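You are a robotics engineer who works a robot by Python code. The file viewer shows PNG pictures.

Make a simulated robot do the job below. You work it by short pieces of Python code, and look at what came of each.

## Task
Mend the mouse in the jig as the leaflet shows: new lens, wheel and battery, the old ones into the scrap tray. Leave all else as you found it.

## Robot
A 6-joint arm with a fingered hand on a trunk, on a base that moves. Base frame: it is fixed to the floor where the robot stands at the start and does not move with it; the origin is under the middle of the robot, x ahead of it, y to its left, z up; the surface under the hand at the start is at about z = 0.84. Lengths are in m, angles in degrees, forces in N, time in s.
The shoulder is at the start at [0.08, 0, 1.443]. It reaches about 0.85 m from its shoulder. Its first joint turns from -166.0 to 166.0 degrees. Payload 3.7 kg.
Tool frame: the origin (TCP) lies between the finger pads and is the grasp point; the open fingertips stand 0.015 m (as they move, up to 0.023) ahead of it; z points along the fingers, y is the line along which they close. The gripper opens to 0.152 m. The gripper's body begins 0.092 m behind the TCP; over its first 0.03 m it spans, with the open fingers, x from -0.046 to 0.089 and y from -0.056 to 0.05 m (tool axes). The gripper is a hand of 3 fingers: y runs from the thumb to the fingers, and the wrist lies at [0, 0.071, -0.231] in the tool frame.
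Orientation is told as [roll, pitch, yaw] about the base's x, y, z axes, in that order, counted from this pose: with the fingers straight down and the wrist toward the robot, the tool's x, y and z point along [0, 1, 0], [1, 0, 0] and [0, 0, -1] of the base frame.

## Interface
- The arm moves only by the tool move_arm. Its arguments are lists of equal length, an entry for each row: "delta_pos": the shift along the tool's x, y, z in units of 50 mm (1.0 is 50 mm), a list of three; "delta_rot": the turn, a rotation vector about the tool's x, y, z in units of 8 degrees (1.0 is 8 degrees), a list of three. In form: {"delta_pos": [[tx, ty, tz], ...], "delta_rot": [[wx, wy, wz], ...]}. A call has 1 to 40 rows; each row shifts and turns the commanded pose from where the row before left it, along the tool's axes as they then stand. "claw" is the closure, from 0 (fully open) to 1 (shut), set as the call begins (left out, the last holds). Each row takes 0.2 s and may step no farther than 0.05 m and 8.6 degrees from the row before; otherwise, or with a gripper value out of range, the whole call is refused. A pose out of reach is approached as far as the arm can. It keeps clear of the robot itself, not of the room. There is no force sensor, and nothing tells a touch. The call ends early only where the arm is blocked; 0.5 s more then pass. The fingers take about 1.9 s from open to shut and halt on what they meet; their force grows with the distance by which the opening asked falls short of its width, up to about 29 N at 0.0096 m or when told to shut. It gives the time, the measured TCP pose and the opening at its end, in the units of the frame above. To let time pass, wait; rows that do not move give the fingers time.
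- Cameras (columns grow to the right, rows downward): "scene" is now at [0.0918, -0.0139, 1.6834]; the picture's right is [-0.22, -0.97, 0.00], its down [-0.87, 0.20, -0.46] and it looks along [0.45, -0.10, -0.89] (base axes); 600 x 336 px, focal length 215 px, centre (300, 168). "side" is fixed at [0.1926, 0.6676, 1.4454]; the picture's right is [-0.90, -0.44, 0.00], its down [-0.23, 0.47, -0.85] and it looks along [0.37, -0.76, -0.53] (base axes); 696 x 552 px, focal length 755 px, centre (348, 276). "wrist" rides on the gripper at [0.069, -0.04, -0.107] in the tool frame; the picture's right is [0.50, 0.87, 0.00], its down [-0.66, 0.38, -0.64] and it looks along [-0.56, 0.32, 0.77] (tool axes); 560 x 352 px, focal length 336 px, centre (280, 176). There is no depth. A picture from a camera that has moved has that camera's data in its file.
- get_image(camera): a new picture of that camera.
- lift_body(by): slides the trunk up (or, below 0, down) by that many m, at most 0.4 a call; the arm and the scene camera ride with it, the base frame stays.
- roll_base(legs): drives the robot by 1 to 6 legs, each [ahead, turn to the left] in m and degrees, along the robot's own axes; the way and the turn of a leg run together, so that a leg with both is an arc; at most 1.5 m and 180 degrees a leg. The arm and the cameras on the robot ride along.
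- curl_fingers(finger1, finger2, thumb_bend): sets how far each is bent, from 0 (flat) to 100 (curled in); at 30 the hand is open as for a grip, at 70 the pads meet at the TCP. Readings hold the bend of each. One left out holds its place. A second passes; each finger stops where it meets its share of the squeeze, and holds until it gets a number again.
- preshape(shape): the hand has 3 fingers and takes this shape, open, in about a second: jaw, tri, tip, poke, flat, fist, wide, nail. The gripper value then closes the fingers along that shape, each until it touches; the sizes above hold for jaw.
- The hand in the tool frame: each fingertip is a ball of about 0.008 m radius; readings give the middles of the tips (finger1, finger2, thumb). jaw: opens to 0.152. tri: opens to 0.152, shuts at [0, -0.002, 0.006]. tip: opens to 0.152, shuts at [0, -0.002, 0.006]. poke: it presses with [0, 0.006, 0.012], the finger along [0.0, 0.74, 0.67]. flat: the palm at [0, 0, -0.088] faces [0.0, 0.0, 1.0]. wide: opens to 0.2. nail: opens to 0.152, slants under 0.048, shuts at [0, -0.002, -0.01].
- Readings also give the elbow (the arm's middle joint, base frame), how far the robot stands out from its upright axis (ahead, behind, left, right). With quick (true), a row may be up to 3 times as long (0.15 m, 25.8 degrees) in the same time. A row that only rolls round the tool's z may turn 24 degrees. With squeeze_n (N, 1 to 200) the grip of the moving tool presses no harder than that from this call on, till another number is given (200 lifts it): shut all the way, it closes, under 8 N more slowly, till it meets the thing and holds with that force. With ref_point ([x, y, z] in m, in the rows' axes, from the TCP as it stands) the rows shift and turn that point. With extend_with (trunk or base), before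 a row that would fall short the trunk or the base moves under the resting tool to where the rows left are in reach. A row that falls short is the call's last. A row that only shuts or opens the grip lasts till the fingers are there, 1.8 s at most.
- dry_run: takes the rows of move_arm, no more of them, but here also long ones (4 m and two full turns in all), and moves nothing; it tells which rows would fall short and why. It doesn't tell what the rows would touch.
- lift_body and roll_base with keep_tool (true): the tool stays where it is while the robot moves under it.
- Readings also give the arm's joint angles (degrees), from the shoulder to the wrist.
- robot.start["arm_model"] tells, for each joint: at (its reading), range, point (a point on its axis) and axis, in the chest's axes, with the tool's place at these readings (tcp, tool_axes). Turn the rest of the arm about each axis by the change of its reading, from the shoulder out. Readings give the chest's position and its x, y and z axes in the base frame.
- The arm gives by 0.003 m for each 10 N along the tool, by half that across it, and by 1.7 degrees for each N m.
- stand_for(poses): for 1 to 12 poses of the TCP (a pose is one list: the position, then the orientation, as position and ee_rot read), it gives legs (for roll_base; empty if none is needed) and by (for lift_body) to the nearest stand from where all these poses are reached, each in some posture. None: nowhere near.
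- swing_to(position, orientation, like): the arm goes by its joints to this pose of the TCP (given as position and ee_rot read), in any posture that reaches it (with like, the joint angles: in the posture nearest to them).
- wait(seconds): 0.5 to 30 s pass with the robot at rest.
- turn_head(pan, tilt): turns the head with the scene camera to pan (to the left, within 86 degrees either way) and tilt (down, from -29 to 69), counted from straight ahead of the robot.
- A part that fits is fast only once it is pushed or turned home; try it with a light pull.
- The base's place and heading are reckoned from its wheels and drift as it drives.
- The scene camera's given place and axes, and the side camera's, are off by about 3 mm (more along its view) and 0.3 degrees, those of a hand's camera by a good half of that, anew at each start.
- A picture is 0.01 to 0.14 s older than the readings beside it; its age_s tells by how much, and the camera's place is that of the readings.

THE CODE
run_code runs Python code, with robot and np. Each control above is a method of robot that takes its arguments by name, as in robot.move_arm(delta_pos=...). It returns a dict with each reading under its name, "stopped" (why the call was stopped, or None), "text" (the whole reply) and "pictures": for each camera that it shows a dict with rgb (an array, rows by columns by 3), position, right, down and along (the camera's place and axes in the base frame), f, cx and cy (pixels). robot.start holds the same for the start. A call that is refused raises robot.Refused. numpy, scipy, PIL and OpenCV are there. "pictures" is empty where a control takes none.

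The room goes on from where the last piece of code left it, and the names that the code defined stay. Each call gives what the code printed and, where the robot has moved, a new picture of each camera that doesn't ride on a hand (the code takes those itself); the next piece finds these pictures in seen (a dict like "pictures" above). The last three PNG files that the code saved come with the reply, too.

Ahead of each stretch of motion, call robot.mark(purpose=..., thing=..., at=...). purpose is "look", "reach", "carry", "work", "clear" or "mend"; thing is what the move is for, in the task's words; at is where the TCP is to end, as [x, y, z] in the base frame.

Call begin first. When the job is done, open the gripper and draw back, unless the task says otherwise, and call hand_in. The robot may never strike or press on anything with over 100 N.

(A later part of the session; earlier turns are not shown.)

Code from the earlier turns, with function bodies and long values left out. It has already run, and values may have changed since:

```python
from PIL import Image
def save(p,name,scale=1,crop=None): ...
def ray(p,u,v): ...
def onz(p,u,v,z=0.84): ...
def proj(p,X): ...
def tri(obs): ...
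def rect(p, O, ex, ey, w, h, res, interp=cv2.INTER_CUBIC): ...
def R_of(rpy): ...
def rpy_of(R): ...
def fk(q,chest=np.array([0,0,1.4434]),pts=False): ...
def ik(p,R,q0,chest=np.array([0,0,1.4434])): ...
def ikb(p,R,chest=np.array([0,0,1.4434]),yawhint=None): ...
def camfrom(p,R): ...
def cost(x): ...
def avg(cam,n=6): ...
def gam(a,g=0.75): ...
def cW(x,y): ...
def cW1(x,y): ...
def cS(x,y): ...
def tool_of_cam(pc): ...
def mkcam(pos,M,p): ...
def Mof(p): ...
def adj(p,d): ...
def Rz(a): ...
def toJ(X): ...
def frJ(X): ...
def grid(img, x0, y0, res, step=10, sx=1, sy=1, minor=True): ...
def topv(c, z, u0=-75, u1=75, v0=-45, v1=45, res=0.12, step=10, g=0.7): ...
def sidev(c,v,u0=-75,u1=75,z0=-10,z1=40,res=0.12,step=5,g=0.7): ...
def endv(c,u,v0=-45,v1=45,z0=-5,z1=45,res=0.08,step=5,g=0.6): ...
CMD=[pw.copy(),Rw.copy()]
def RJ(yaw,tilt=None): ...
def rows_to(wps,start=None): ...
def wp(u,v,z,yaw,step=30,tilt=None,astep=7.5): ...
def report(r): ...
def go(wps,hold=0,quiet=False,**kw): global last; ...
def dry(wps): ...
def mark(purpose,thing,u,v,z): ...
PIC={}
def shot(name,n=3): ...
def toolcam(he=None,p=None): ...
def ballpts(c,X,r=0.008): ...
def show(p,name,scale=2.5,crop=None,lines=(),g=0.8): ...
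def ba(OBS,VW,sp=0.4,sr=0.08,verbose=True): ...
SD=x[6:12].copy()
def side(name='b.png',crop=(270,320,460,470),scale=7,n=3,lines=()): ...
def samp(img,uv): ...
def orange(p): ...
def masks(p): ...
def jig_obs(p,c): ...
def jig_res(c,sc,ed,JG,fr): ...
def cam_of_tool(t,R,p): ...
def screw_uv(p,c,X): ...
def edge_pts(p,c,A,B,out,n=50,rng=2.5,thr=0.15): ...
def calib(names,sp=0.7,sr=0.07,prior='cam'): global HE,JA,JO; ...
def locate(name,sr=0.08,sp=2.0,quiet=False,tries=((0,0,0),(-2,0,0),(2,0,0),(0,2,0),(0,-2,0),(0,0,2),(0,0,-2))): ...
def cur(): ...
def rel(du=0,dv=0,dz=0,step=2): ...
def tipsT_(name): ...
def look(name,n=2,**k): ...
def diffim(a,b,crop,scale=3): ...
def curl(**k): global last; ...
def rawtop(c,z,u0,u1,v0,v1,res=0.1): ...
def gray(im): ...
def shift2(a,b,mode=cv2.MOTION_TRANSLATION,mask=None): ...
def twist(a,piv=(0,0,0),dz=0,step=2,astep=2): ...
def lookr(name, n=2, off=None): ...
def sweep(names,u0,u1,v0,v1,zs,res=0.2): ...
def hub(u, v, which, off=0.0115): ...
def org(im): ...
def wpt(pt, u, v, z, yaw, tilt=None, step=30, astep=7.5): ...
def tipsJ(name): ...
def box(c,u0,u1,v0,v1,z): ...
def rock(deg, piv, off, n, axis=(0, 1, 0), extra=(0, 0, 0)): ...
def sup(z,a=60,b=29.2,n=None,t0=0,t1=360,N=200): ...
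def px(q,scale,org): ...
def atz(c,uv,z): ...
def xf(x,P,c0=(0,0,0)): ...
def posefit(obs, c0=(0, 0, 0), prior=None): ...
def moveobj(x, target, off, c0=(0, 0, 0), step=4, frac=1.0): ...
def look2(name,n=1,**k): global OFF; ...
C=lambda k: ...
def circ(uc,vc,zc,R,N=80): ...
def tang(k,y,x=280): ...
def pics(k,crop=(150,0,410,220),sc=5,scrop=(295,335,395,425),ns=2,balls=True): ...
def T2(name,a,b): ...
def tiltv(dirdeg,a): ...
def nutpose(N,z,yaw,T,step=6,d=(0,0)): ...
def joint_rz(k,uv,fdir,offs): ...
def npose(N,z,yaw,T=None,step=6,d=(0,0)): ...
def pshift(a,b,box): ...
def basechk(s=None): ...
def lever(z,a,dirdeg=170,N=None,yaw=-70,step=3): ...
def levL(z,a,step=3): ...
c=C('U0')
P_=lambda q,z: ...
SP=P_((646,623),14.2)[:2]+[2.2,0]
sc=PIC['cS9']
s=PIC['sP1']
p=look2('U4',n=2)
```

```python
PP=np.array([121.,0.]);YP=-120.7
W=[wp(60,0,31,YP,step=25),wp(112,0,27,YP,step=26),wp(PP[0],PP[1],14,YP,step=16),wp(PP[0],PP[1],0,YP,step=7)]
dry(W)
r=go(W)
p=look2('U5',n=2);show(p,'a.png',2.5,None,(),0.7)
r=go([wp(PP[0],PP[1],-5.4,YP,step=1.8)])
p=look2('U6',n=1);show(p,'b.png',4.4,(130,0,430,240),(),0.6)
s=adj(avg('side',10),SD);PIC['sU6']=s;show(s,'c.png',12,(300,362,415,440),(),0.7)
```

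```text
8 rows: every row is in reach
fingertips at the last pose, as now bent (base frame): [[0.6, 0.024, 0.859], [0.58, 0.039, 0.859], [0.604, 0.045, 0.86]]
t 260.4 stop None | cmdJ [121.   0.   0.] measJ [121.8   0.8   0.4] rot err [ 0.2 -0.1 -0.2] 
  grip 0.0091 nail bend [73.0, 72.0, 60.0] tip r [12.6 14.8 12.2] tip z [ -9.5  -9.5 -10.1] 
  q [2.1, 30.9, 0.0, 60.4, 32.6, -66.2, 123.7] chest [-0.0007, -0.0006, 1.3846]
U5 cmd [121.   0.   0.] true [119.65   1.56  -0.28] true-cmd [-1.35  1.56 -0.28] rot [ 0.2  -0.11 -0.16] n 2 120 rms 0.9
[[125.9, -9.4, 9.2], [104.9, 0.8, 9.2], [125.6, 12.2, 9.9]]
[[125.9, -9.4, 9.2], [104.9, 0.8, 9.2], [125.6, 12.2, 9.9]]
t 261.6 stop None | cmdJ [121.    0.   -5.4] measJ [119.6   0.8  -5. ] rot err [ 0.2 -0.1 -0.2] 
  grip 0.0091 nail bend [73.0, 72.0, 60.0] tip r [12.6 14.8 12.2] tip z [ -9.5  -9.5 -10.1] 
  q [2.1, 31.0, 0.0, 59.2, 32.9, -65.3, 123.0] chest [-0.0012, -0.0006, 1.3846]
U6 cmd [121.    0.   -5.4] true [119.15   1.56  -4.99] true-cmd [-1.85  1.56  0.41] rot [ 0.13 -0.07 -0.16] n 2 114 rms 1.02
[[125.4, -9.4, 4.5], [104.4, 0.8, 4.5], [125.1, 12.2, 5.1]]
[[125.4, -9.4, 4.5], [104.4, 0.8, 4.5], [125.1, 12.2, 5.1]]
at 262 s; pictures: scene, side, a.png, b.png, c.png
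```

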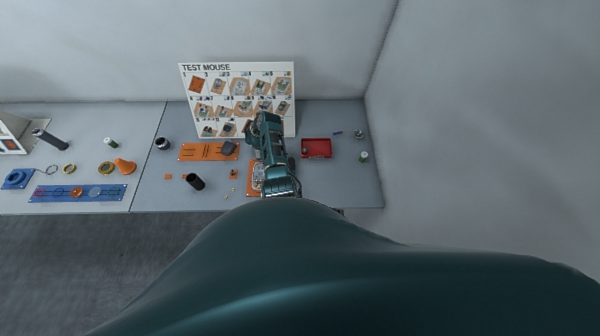

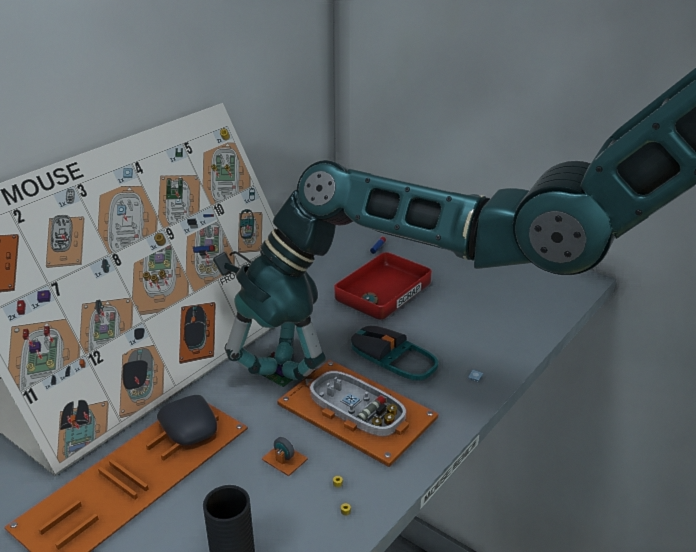

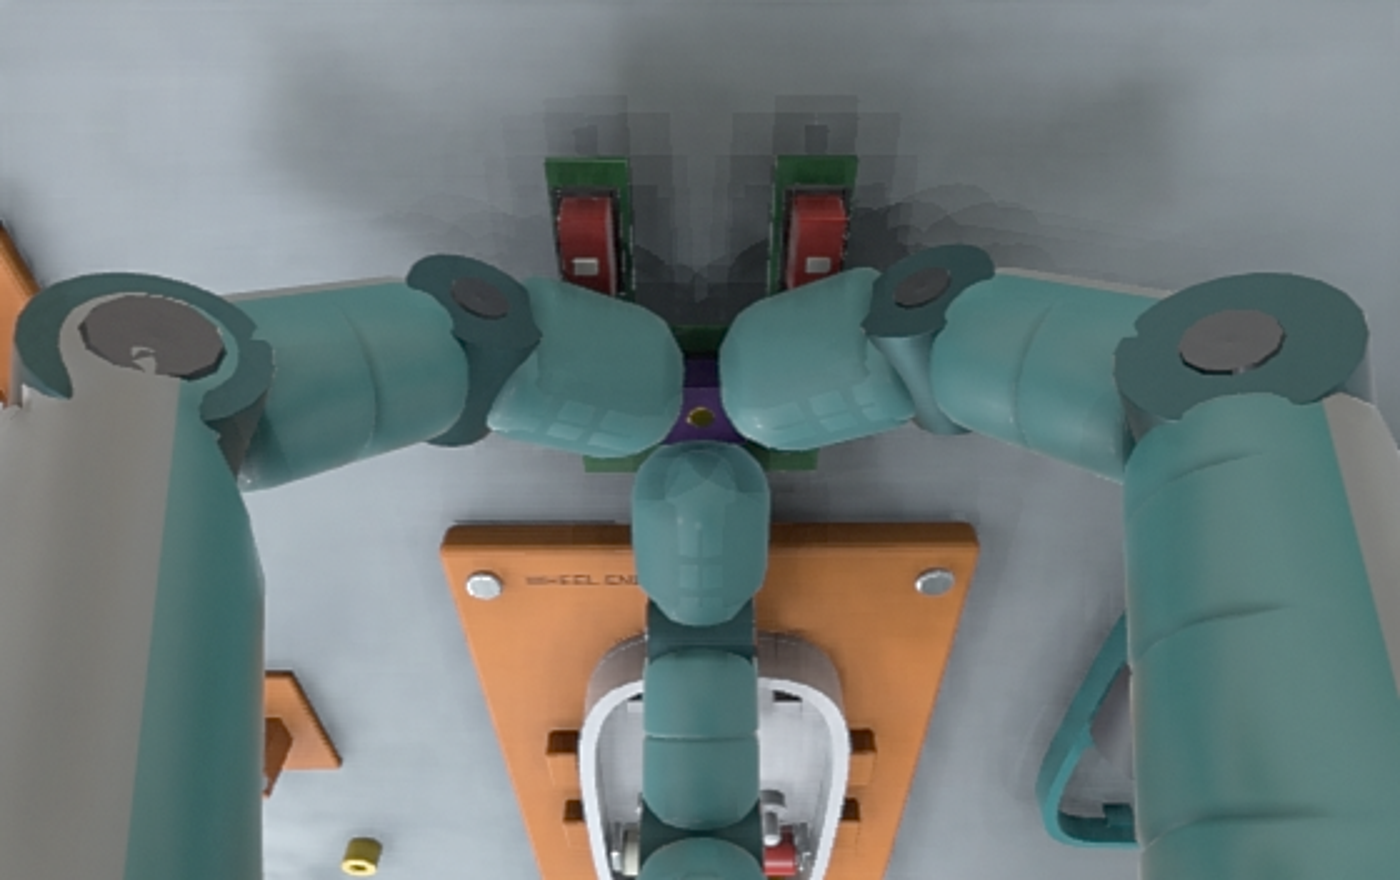

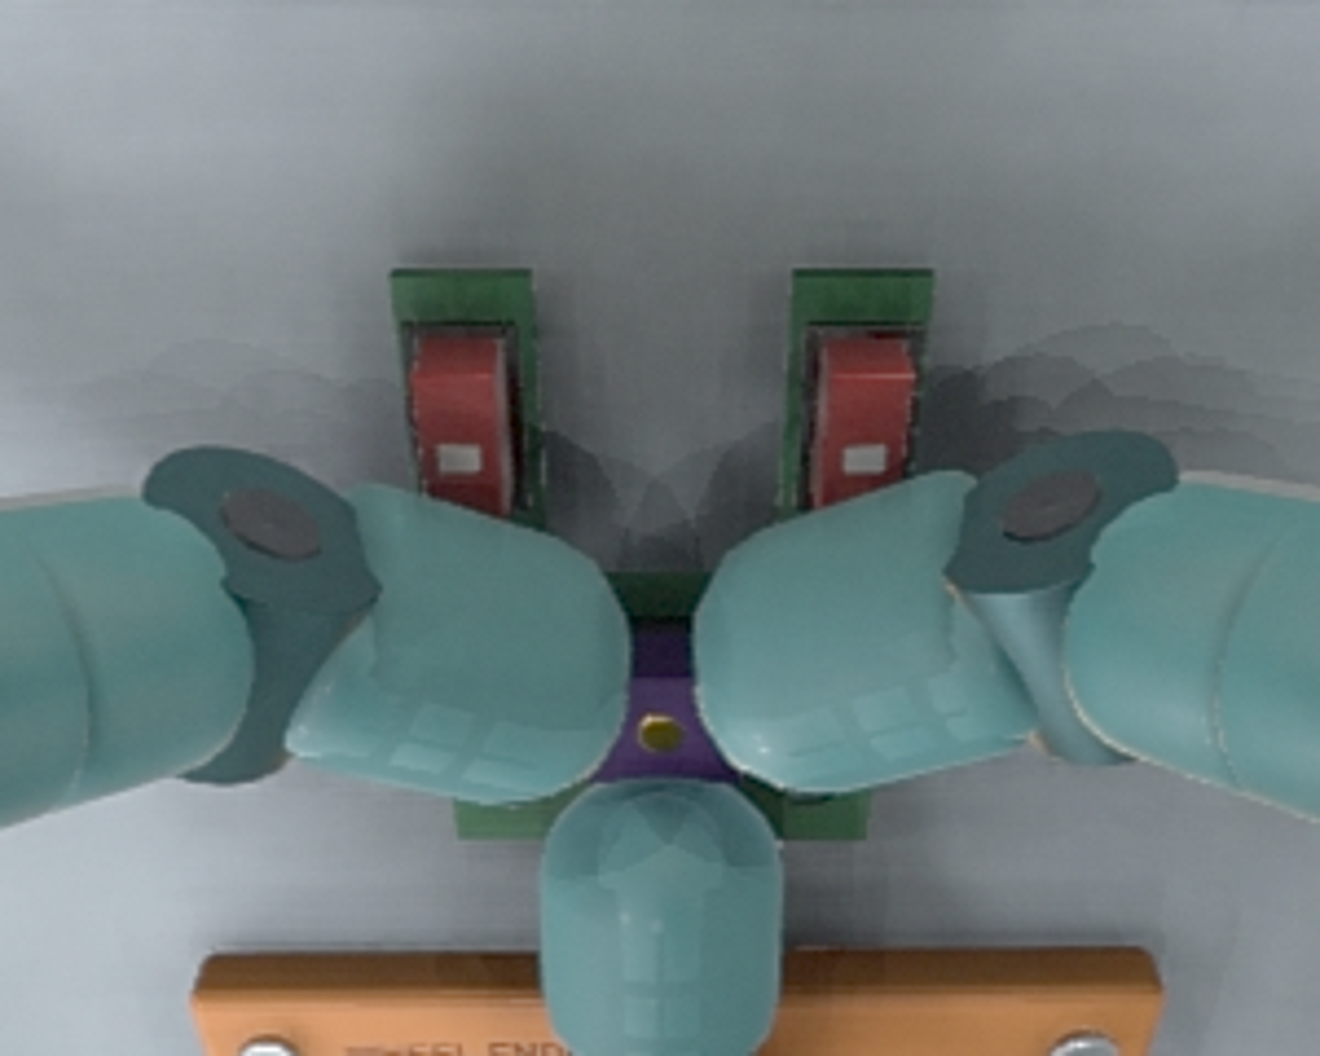

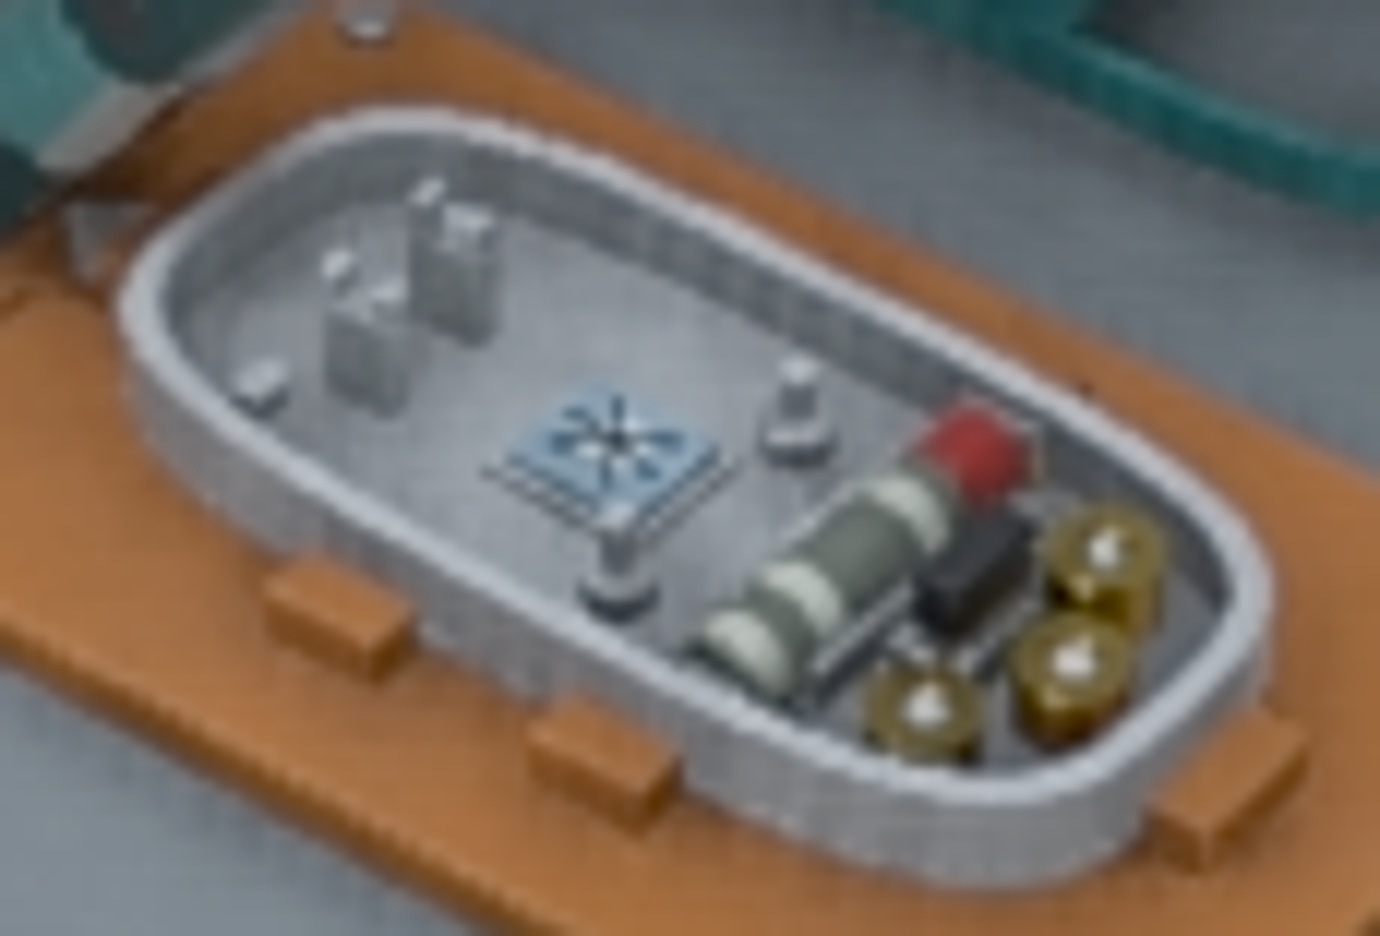

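```python
mark('clear','circuit board',PP[0],PP[1],20)
r=go([],hold=2,claw=0.85)
p=look2('U7',n=2);show(p,'c.png',4.4,(130,0,430,240),(),0.6)
BP=np.array([-21.4,0.3]);YB=-61
W=[wp(PP[0],PP[1],12,YP,step=18),wp(100,0,30,-112,step=28),wp(20,0,33,-80,step=30),npose(BP,25,YB,None,16)]
dry(W+[npose(BP,9,YB),lever(6,15,0,BP,YB),lever(20,0,0,BP,YB)])
mark('reach','old battery',BP[0],BP[1],9)
r=go(W)
p=look2('V0',n=3)
pics('V0',crop=(130,0,480,260),sc=3.9,scrop=(300,335,410,435),balls=False)
```

```text
t 262.9 stop None | cmdJ [121.    0.   -5.4] measJ [121.9   0.5  -4.7] rot err [ 0.2 -0.1 -0.2] 
  grip 0.0222 nail bend [70.0, 70.0, 56.0] tip r [19.6 19.5 20. ] tip z [-10.1  -9.1  -9.9] 
  q [2.1, 30.9, 0.0, 59.1, 32.9, -65.2, 123.0] chest [-0.0008, -0.0006, 1.3846]
U7 cmd [121.    0.   -5.4] true [119.13   1.5   -5.81] true-cmd [-1.87  1.5  -0.41] rot [ 0.25 -0.06 -0.17] n 2 112 rms 0.97
[[128.0, -16.1, 4.2], [99.6, 1.9, 3.3], [128.9, 18.9, 4.2]]
[[128.0, -16.1, 4.2], [99.6, 1.9, 3.3], [128.9, 18.9, 4.2]]
24 rows: every row is in reach
fingertips at the last pose, as now bent (base frame): [[0.476, 0.059, 0.88], [0.443, 0.049, 0.879], [0.451, 0.083, 0.88]]
t 265.6 stop None | cmdJ [-20.5  -0.3  25.5] measJ [-20.6  -0.9  25. ] rot err [-0.1 -0.3  0.1] 
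  grip 0.0224 nail bend [70.0, 70.0, 56.0] tip r [19.6 19.5 20. ] tip z [-10.1  -9.1  -9.9] 
  q [0.5, 17.5, 0.0, 88.1, 41.6, -113.3, 86.3] chest [-0.0013, -0.0006, 1.3846]
V0 cmd [-20.5  -0.3  25.5] true [-21.82  -0.76  25.36] true-cmd [-1.32 -0.46 -0.14] rot [ 0.06 -0.09  0.11] n 2 77 rms 0.47
[[-2.2, -1.9, 35.5], [-32.0, -17.4, 34.4], [-32.1, 16.4, 35.3]]
[[-2.2, -1.9, 35.5], [-32.0, -17.4, 34.4], [-32.1, 16.4, 35.3]]
at 266 s; pictures: scene, side, c.png, a.png, b.png
```

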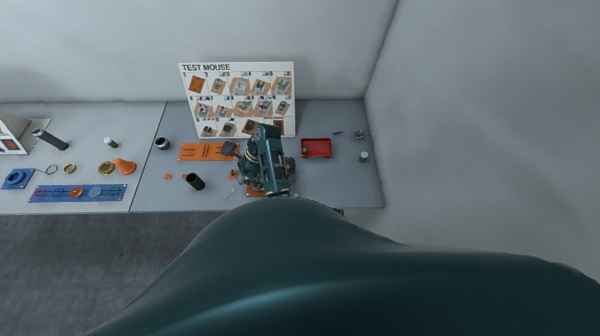

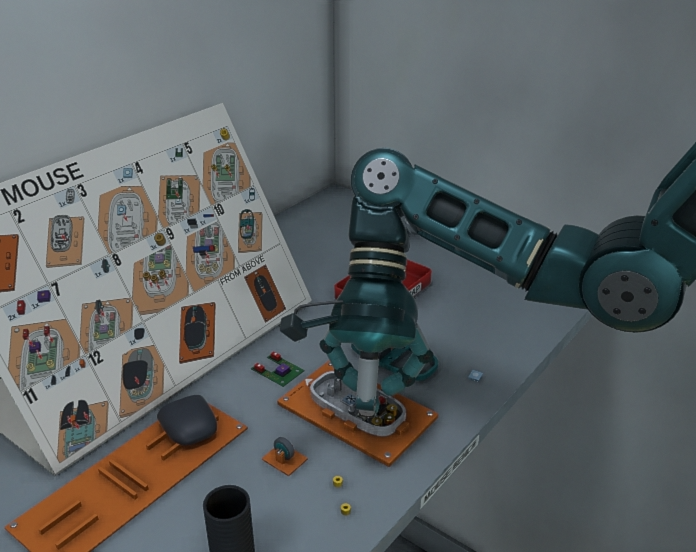

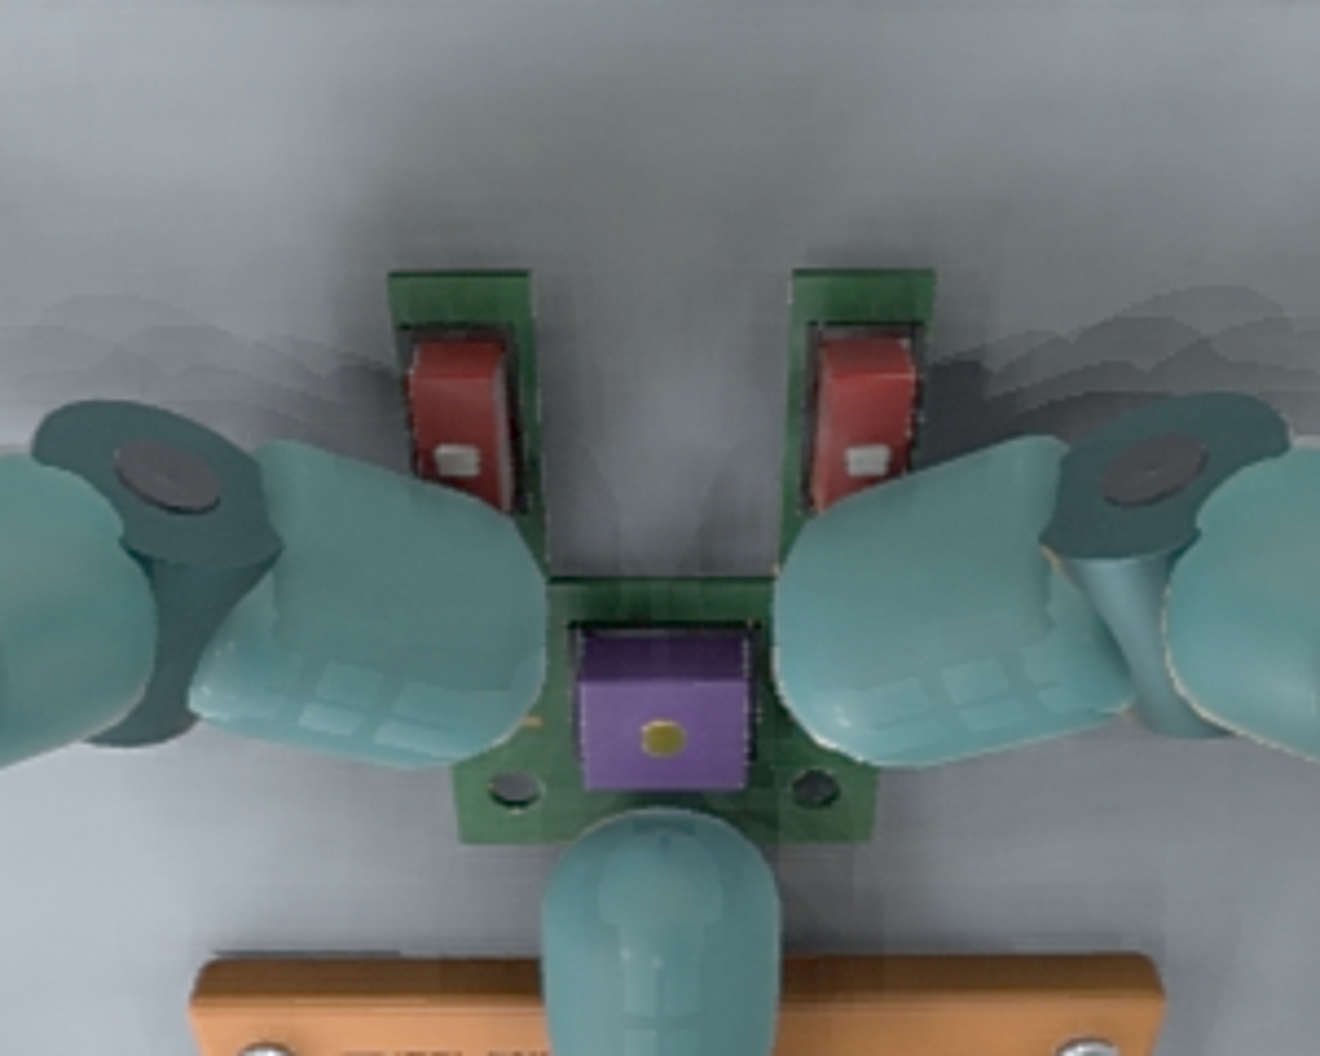

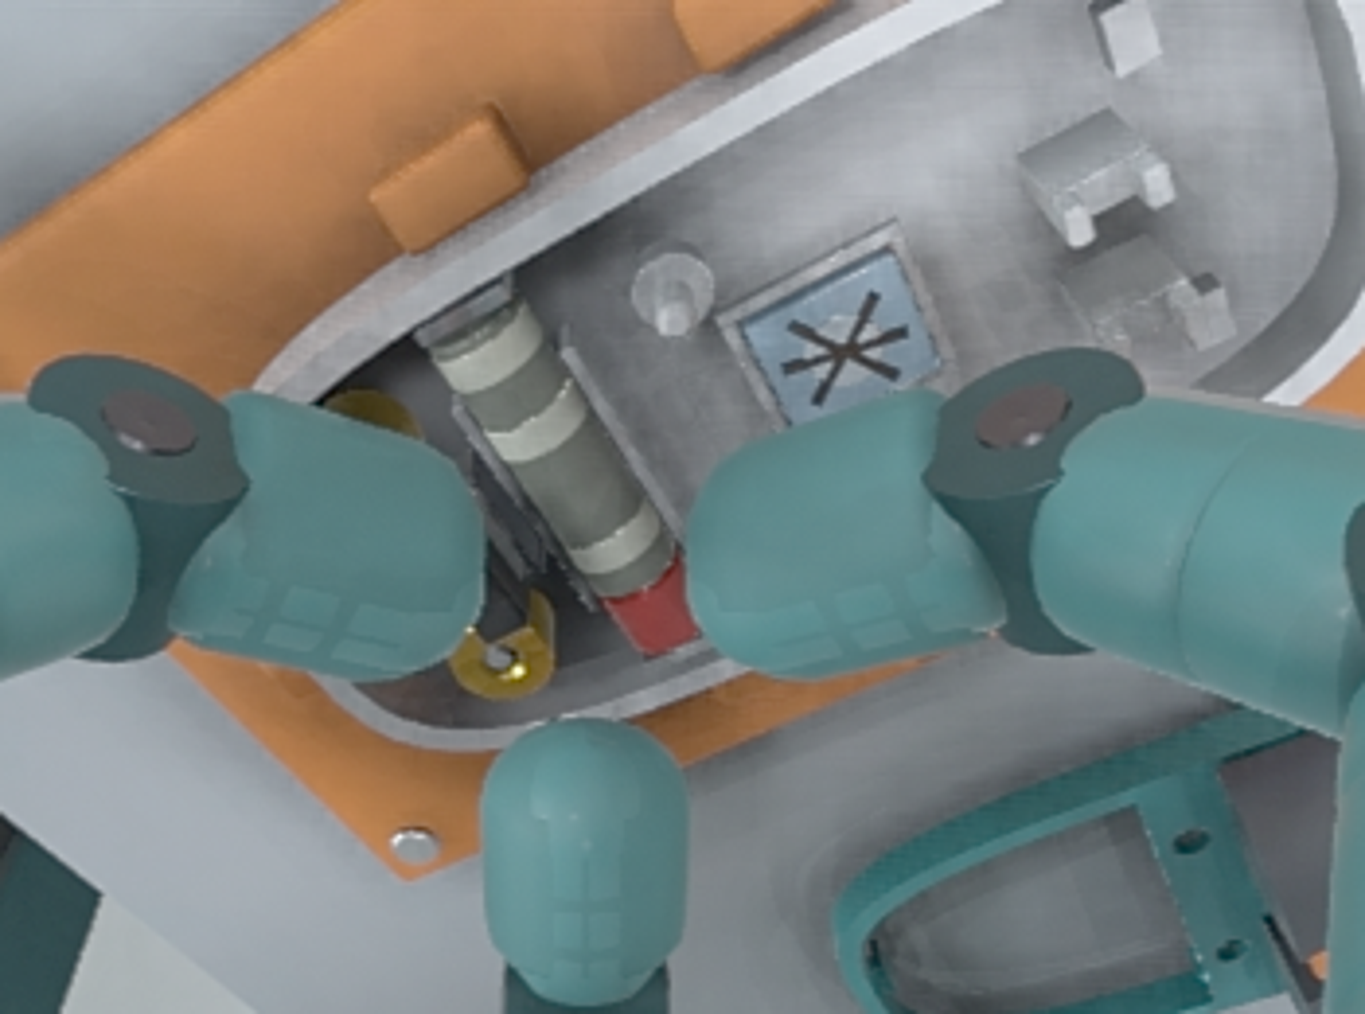

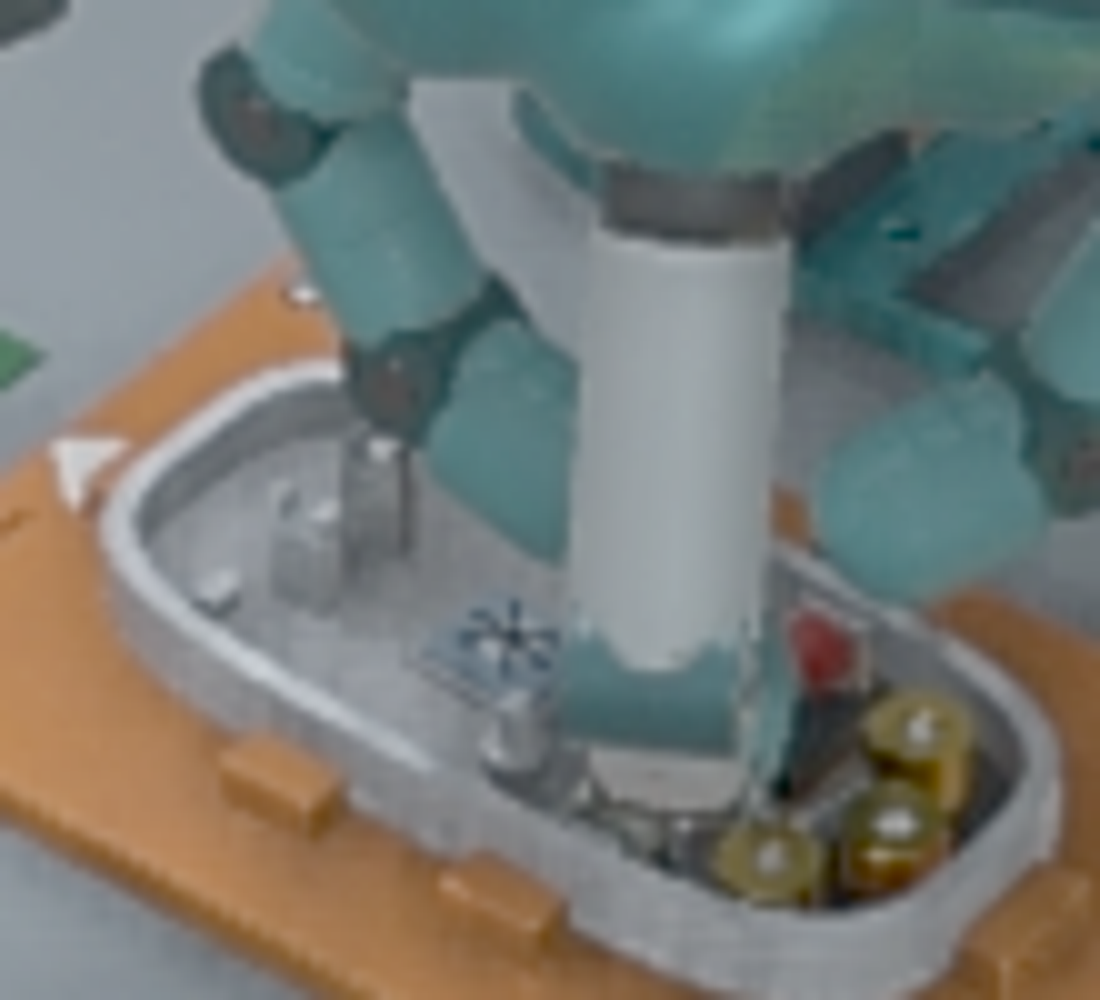

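```python
p=PIC['V0'];c=p['cam']
show(p,'a.png',14,(300,45,390,125),(),0.8)
show(p,'b.png',10,(225,55,330,180),(),0.6)
show(PIC['U4'],'c.png',20,(250,95,315,140),(),0.7)
```

```text
at 266 s; pictures: a.png, b.png, c.png
```

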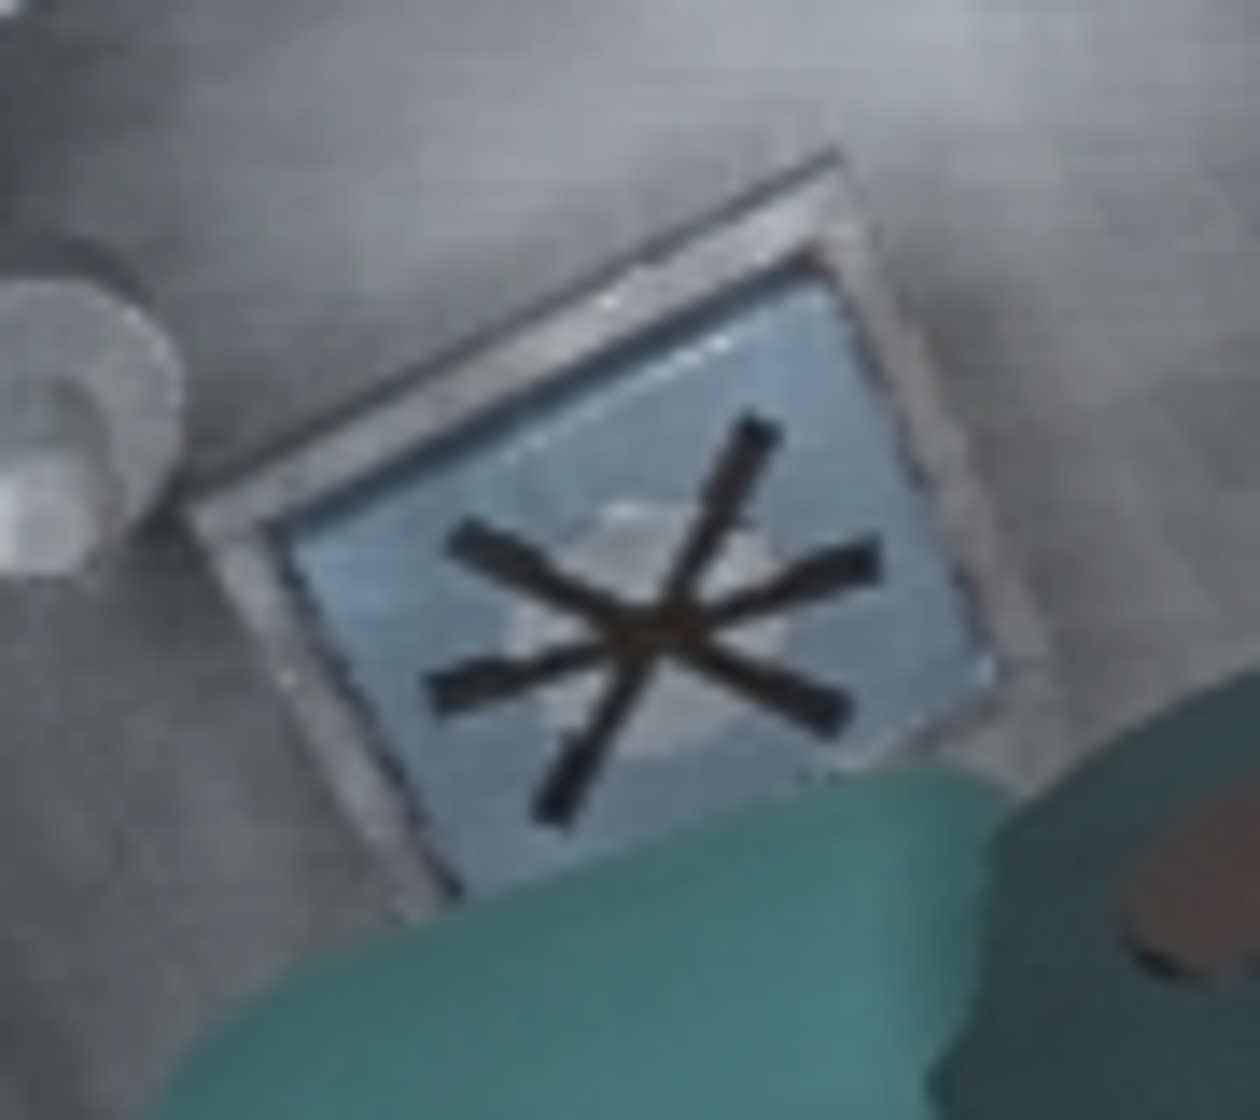

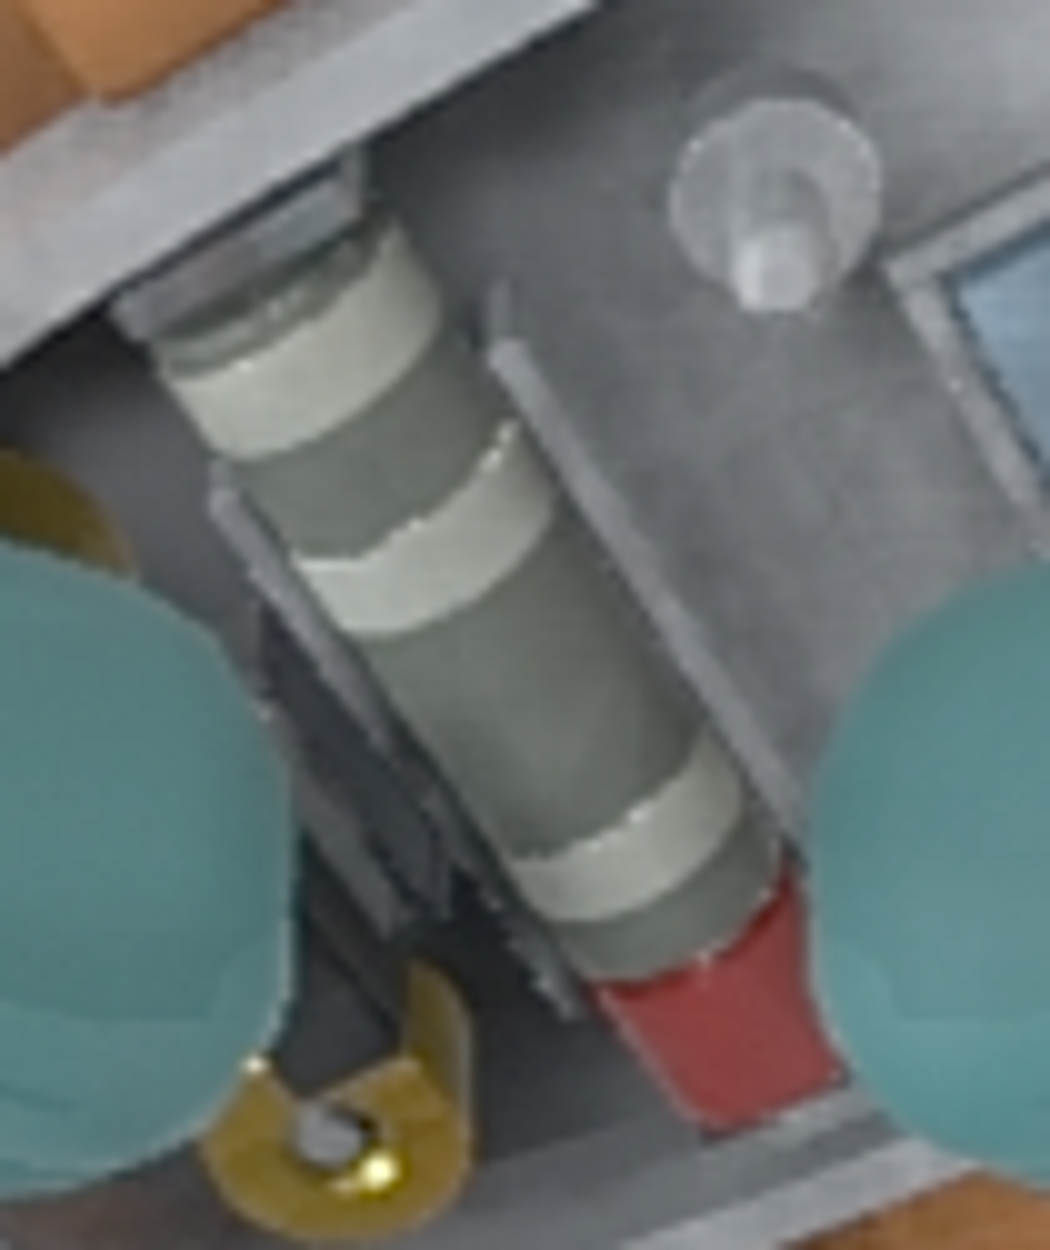

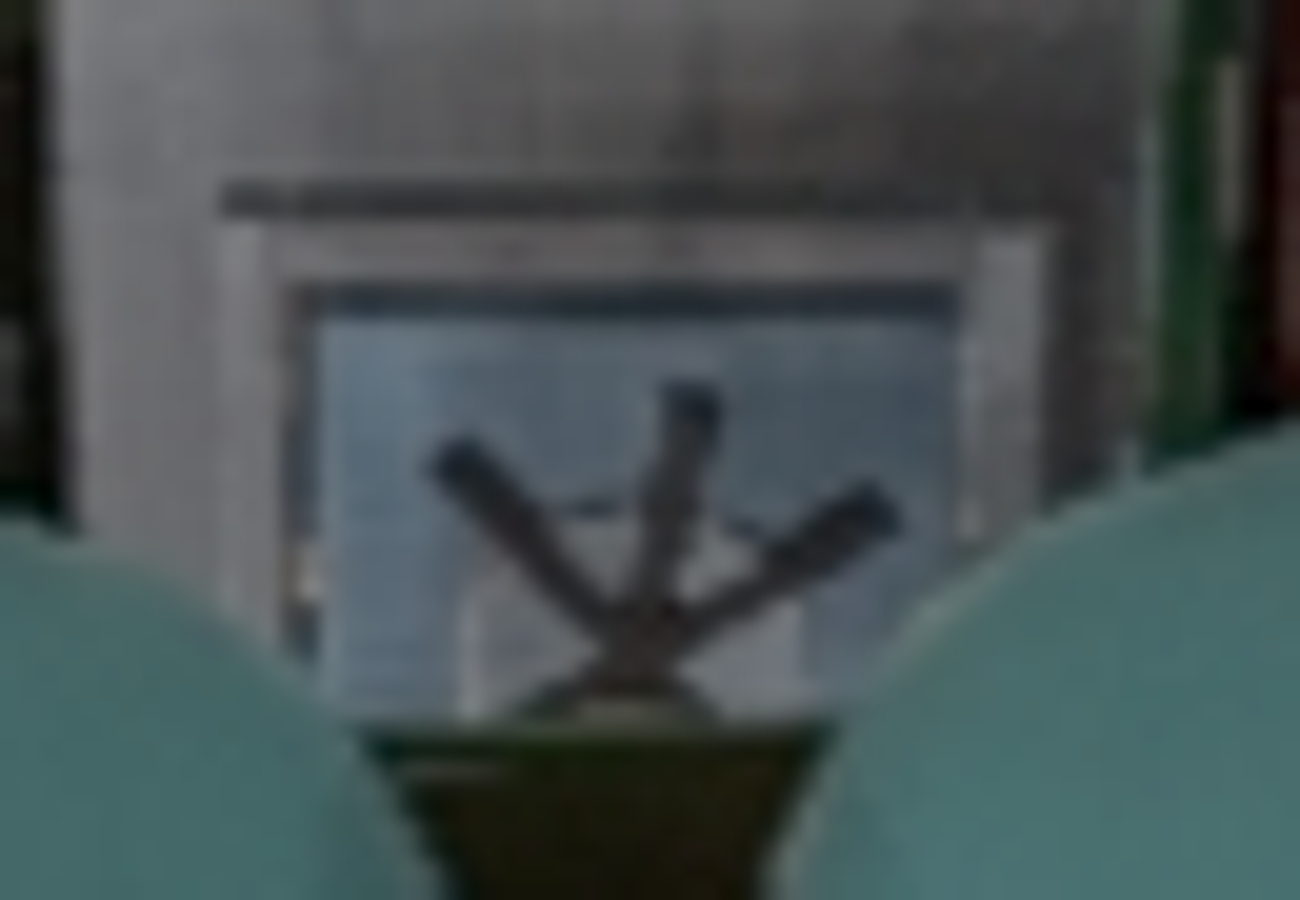

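```python
cV=C('V0');cU=C('U4');s=PIC['sU6']
A=lambda q:(cV,*px(q,14,(300,45)));B=lambda q:(cV,*px(q,10,(225,55)));U=lambda q:(cU,*px(q,20,(250,95)));S=lambda q:(s,*px(q,12,(300,362)))
def T3_(n,*o):
    X,e=tri(list(o));print(n,toJ(X).round(2),[x.tolist() for x in e])
T3_('star',A((657,632)),U((645,650)),S((615,440)))
T3_('lens FL top',A((818,283)),U((322,322)))
T3_('lens FR top',A((998,675)),U((958,322)))
T3_('rim FL top',A((845,172)),U((218,222)))
T3_('rim FL bot',A((838,145)),U((220,182)))
T3_('lens RL',A((285,542)),S((615,512)))
T3_('postL top',B((775,270)),S((617,525)))
for z in (3,4,5):
    print(z,'lens',[atz(cV,A(q)[1:],z).round(1)[:2].tolist() for q in [(818,283),(998,675),(285,542)]],'rim',[atz(cV,A(q)[1:],z).round(1)[:2].tolist() for q in [(845,172),(188,515),(815,245),(262,525)]])
for z in (2,6,7,8):
    print(z,'cradle F',[atz(cV,B(q)[1:],z).round(1)[:2].tolist() for q in [(500,285),(505,350),(795,830)]],'R',[atz(cV,B(q)[1:],z).round(1)[:2].tolist() for q in [(222,500),(565,1005)]])
Image.fromarray(topv(cV,7.2,-45,25,-30,30,0.055,5,0.6)).save('a.png')
```

```text
star [ 9.62 -0.9   5.21] [[0.3, 0.5], [0.9, 0.9], [-0.5, 0.3]]
lens FL top [17.49  6.12  4.2 ] [[0.1, -0.5], [0.3, 0.3]]
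lens FR top [17.44 -7.29  4.28] [[0.1, -0.3], [0.2, 0.2]]
rim FL top [19.32  8.23  3.28] [[0.2, -0.8], [0.5, 0.5]]
rim FL bot [19.44  8.27  1.69] [[0.2, -0.7], [0.4, 0.4]]
lens RL [2.03 7.91 6.78] [[-0.0, -0.1], [0.0, -0.0]]
postL top [-2.74 14.08 11.91] [[0.0, 0.4], [-0.1, 0.1]]
3 lens [[17.4, 5.4], [17.4, -8.1], [1.5, 6.1]] rim [[19.2, 7.9], [-0.5, 8.3], [17.7, 6.4], [1.2, 6.9]]
4 lens [[17.4, 5.9], [17.4, -7.5], [1.7, 6.6]] rim [[19.1, 8.3], [-0.3, 8.7], [17.7, 6.9], [1.3, 7.4]]
5 lens [[17.4, 6.3], [17.4, -7.0], [1.8, 7.0]] rim [[19.1, 8.8], [-0.2, 9.1], [17.7, 7.3], [1.5, 7.8]]
2 cradle F [[-14.1, 15.0], [-15.4, 12.6], [-16.3, -14.0]] R [[-29.0, 12.9], [-30.1, -17.1]]
6 cradle F [[-13.1, 16.6], [-14.3, 14.2], [-15.2, -11.5]] R [[-27.5, 14.5], [-28.6, -14.5]]
7 cradle F [[-12.8, 17.0], [-14.1, 14.6], [-14.9, -10.9]] R [[-27.2, 14.9], [-28.2, -13.8]]
8 cradle F [[-12.6, 17.4], [-13.8, 15.0], [-14.7, -10.2]] R [[-26.8, 15.3], [-27.9, -13.2]]
at 266 s; pictures: a.png
```

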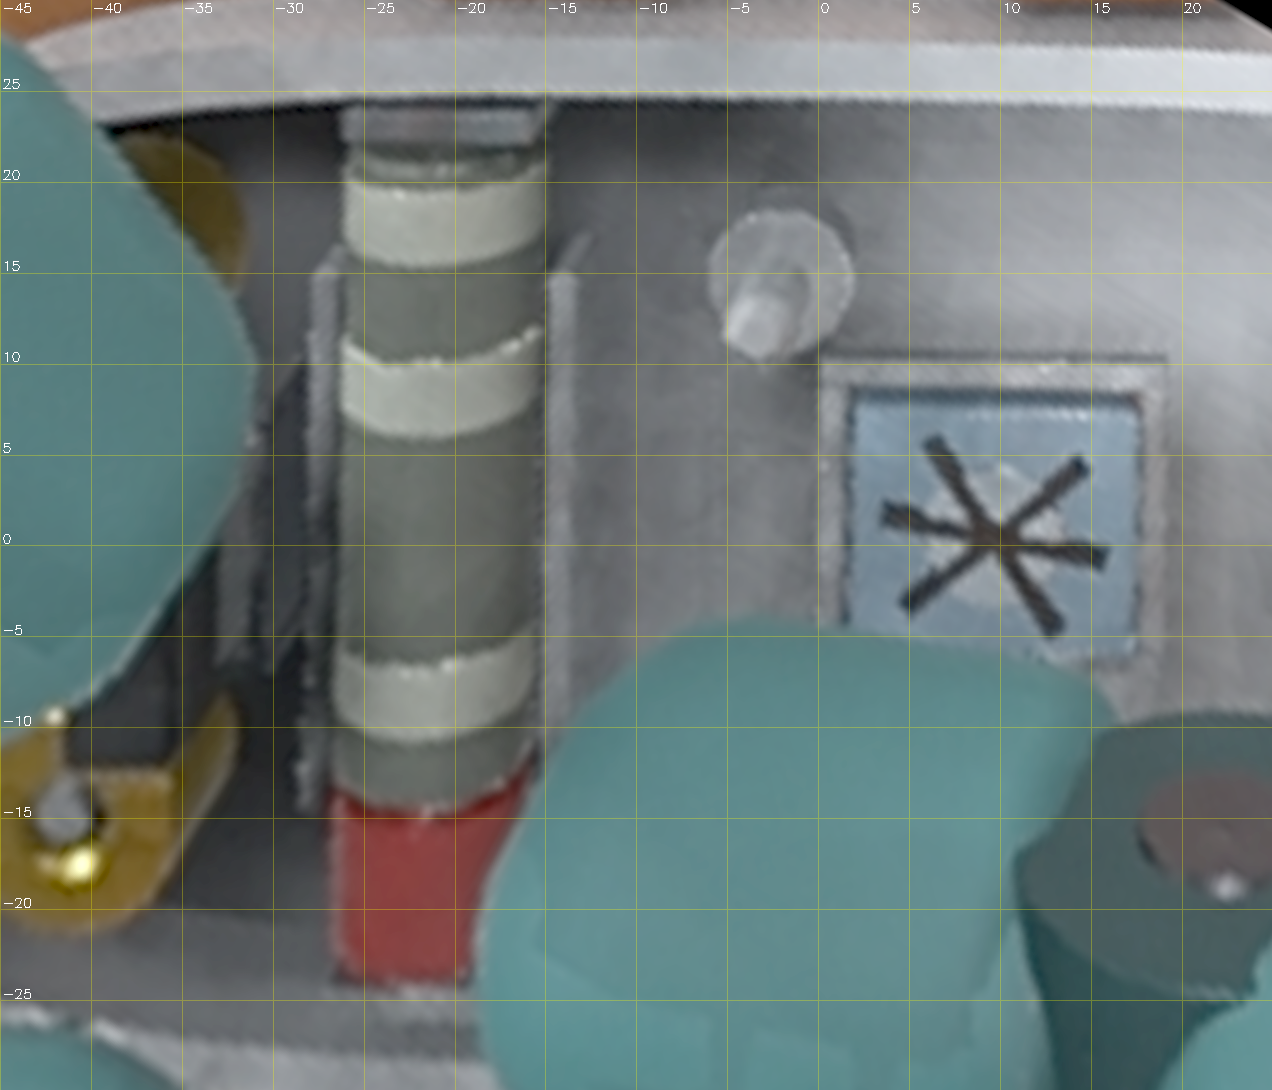

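```python
BP=np.array([-22.3,-0.2]);OF=np.array([-1.4,0.0,-0.5])
mark('reach','old battery',BP[0]+1.4,BP[1],8.5)
r=go([npose(BP,13,YB,None,4),npose(BP,8.0,YB,None,2.5)],claw=0.81)
p=look2('V1',n=2)
pics('V1',crop=(130,20,430,260),sc=4.4,scrop=(310,345,420,445),balls=True)
```

```text
t 267.1 stop None | cmdJ [-20.9  -0.2   8.5] measJ [-22.5  -0.2   8.7] rot err [ 0.  -0.   0.1] 
  grip 0.0286 nail bend [68.0, 68.0, 54.0] tip r [23.5 23.5 21.7] tip z [-10.1  -9.6 -10. ] 
  q [0.4, 17.0, 0.0, 85.1, 40.7, -110.6, 84.1] chest [-0.0008, -0.0006, 1.3846]
V1 cmd [-20.9  -0.2   8.5] true [-23.4   -0.22   7.84] true-cmd [-2.5  -0.02 -0.66] rot [-0.02 -0.02  0.01] n 1 73 rms 0.27
[[0.1, -1.0, 18.0], [-34.9, -20.8, 17.4], [-34.0, 18.7, 17.8]]
[[0.1, -1.0, 18.0], [-34.9, -20.8, 17.4], [-34.0, 18.7, 17.8]]
at 267 s; pictures: scene, side, a.png, b.png
```

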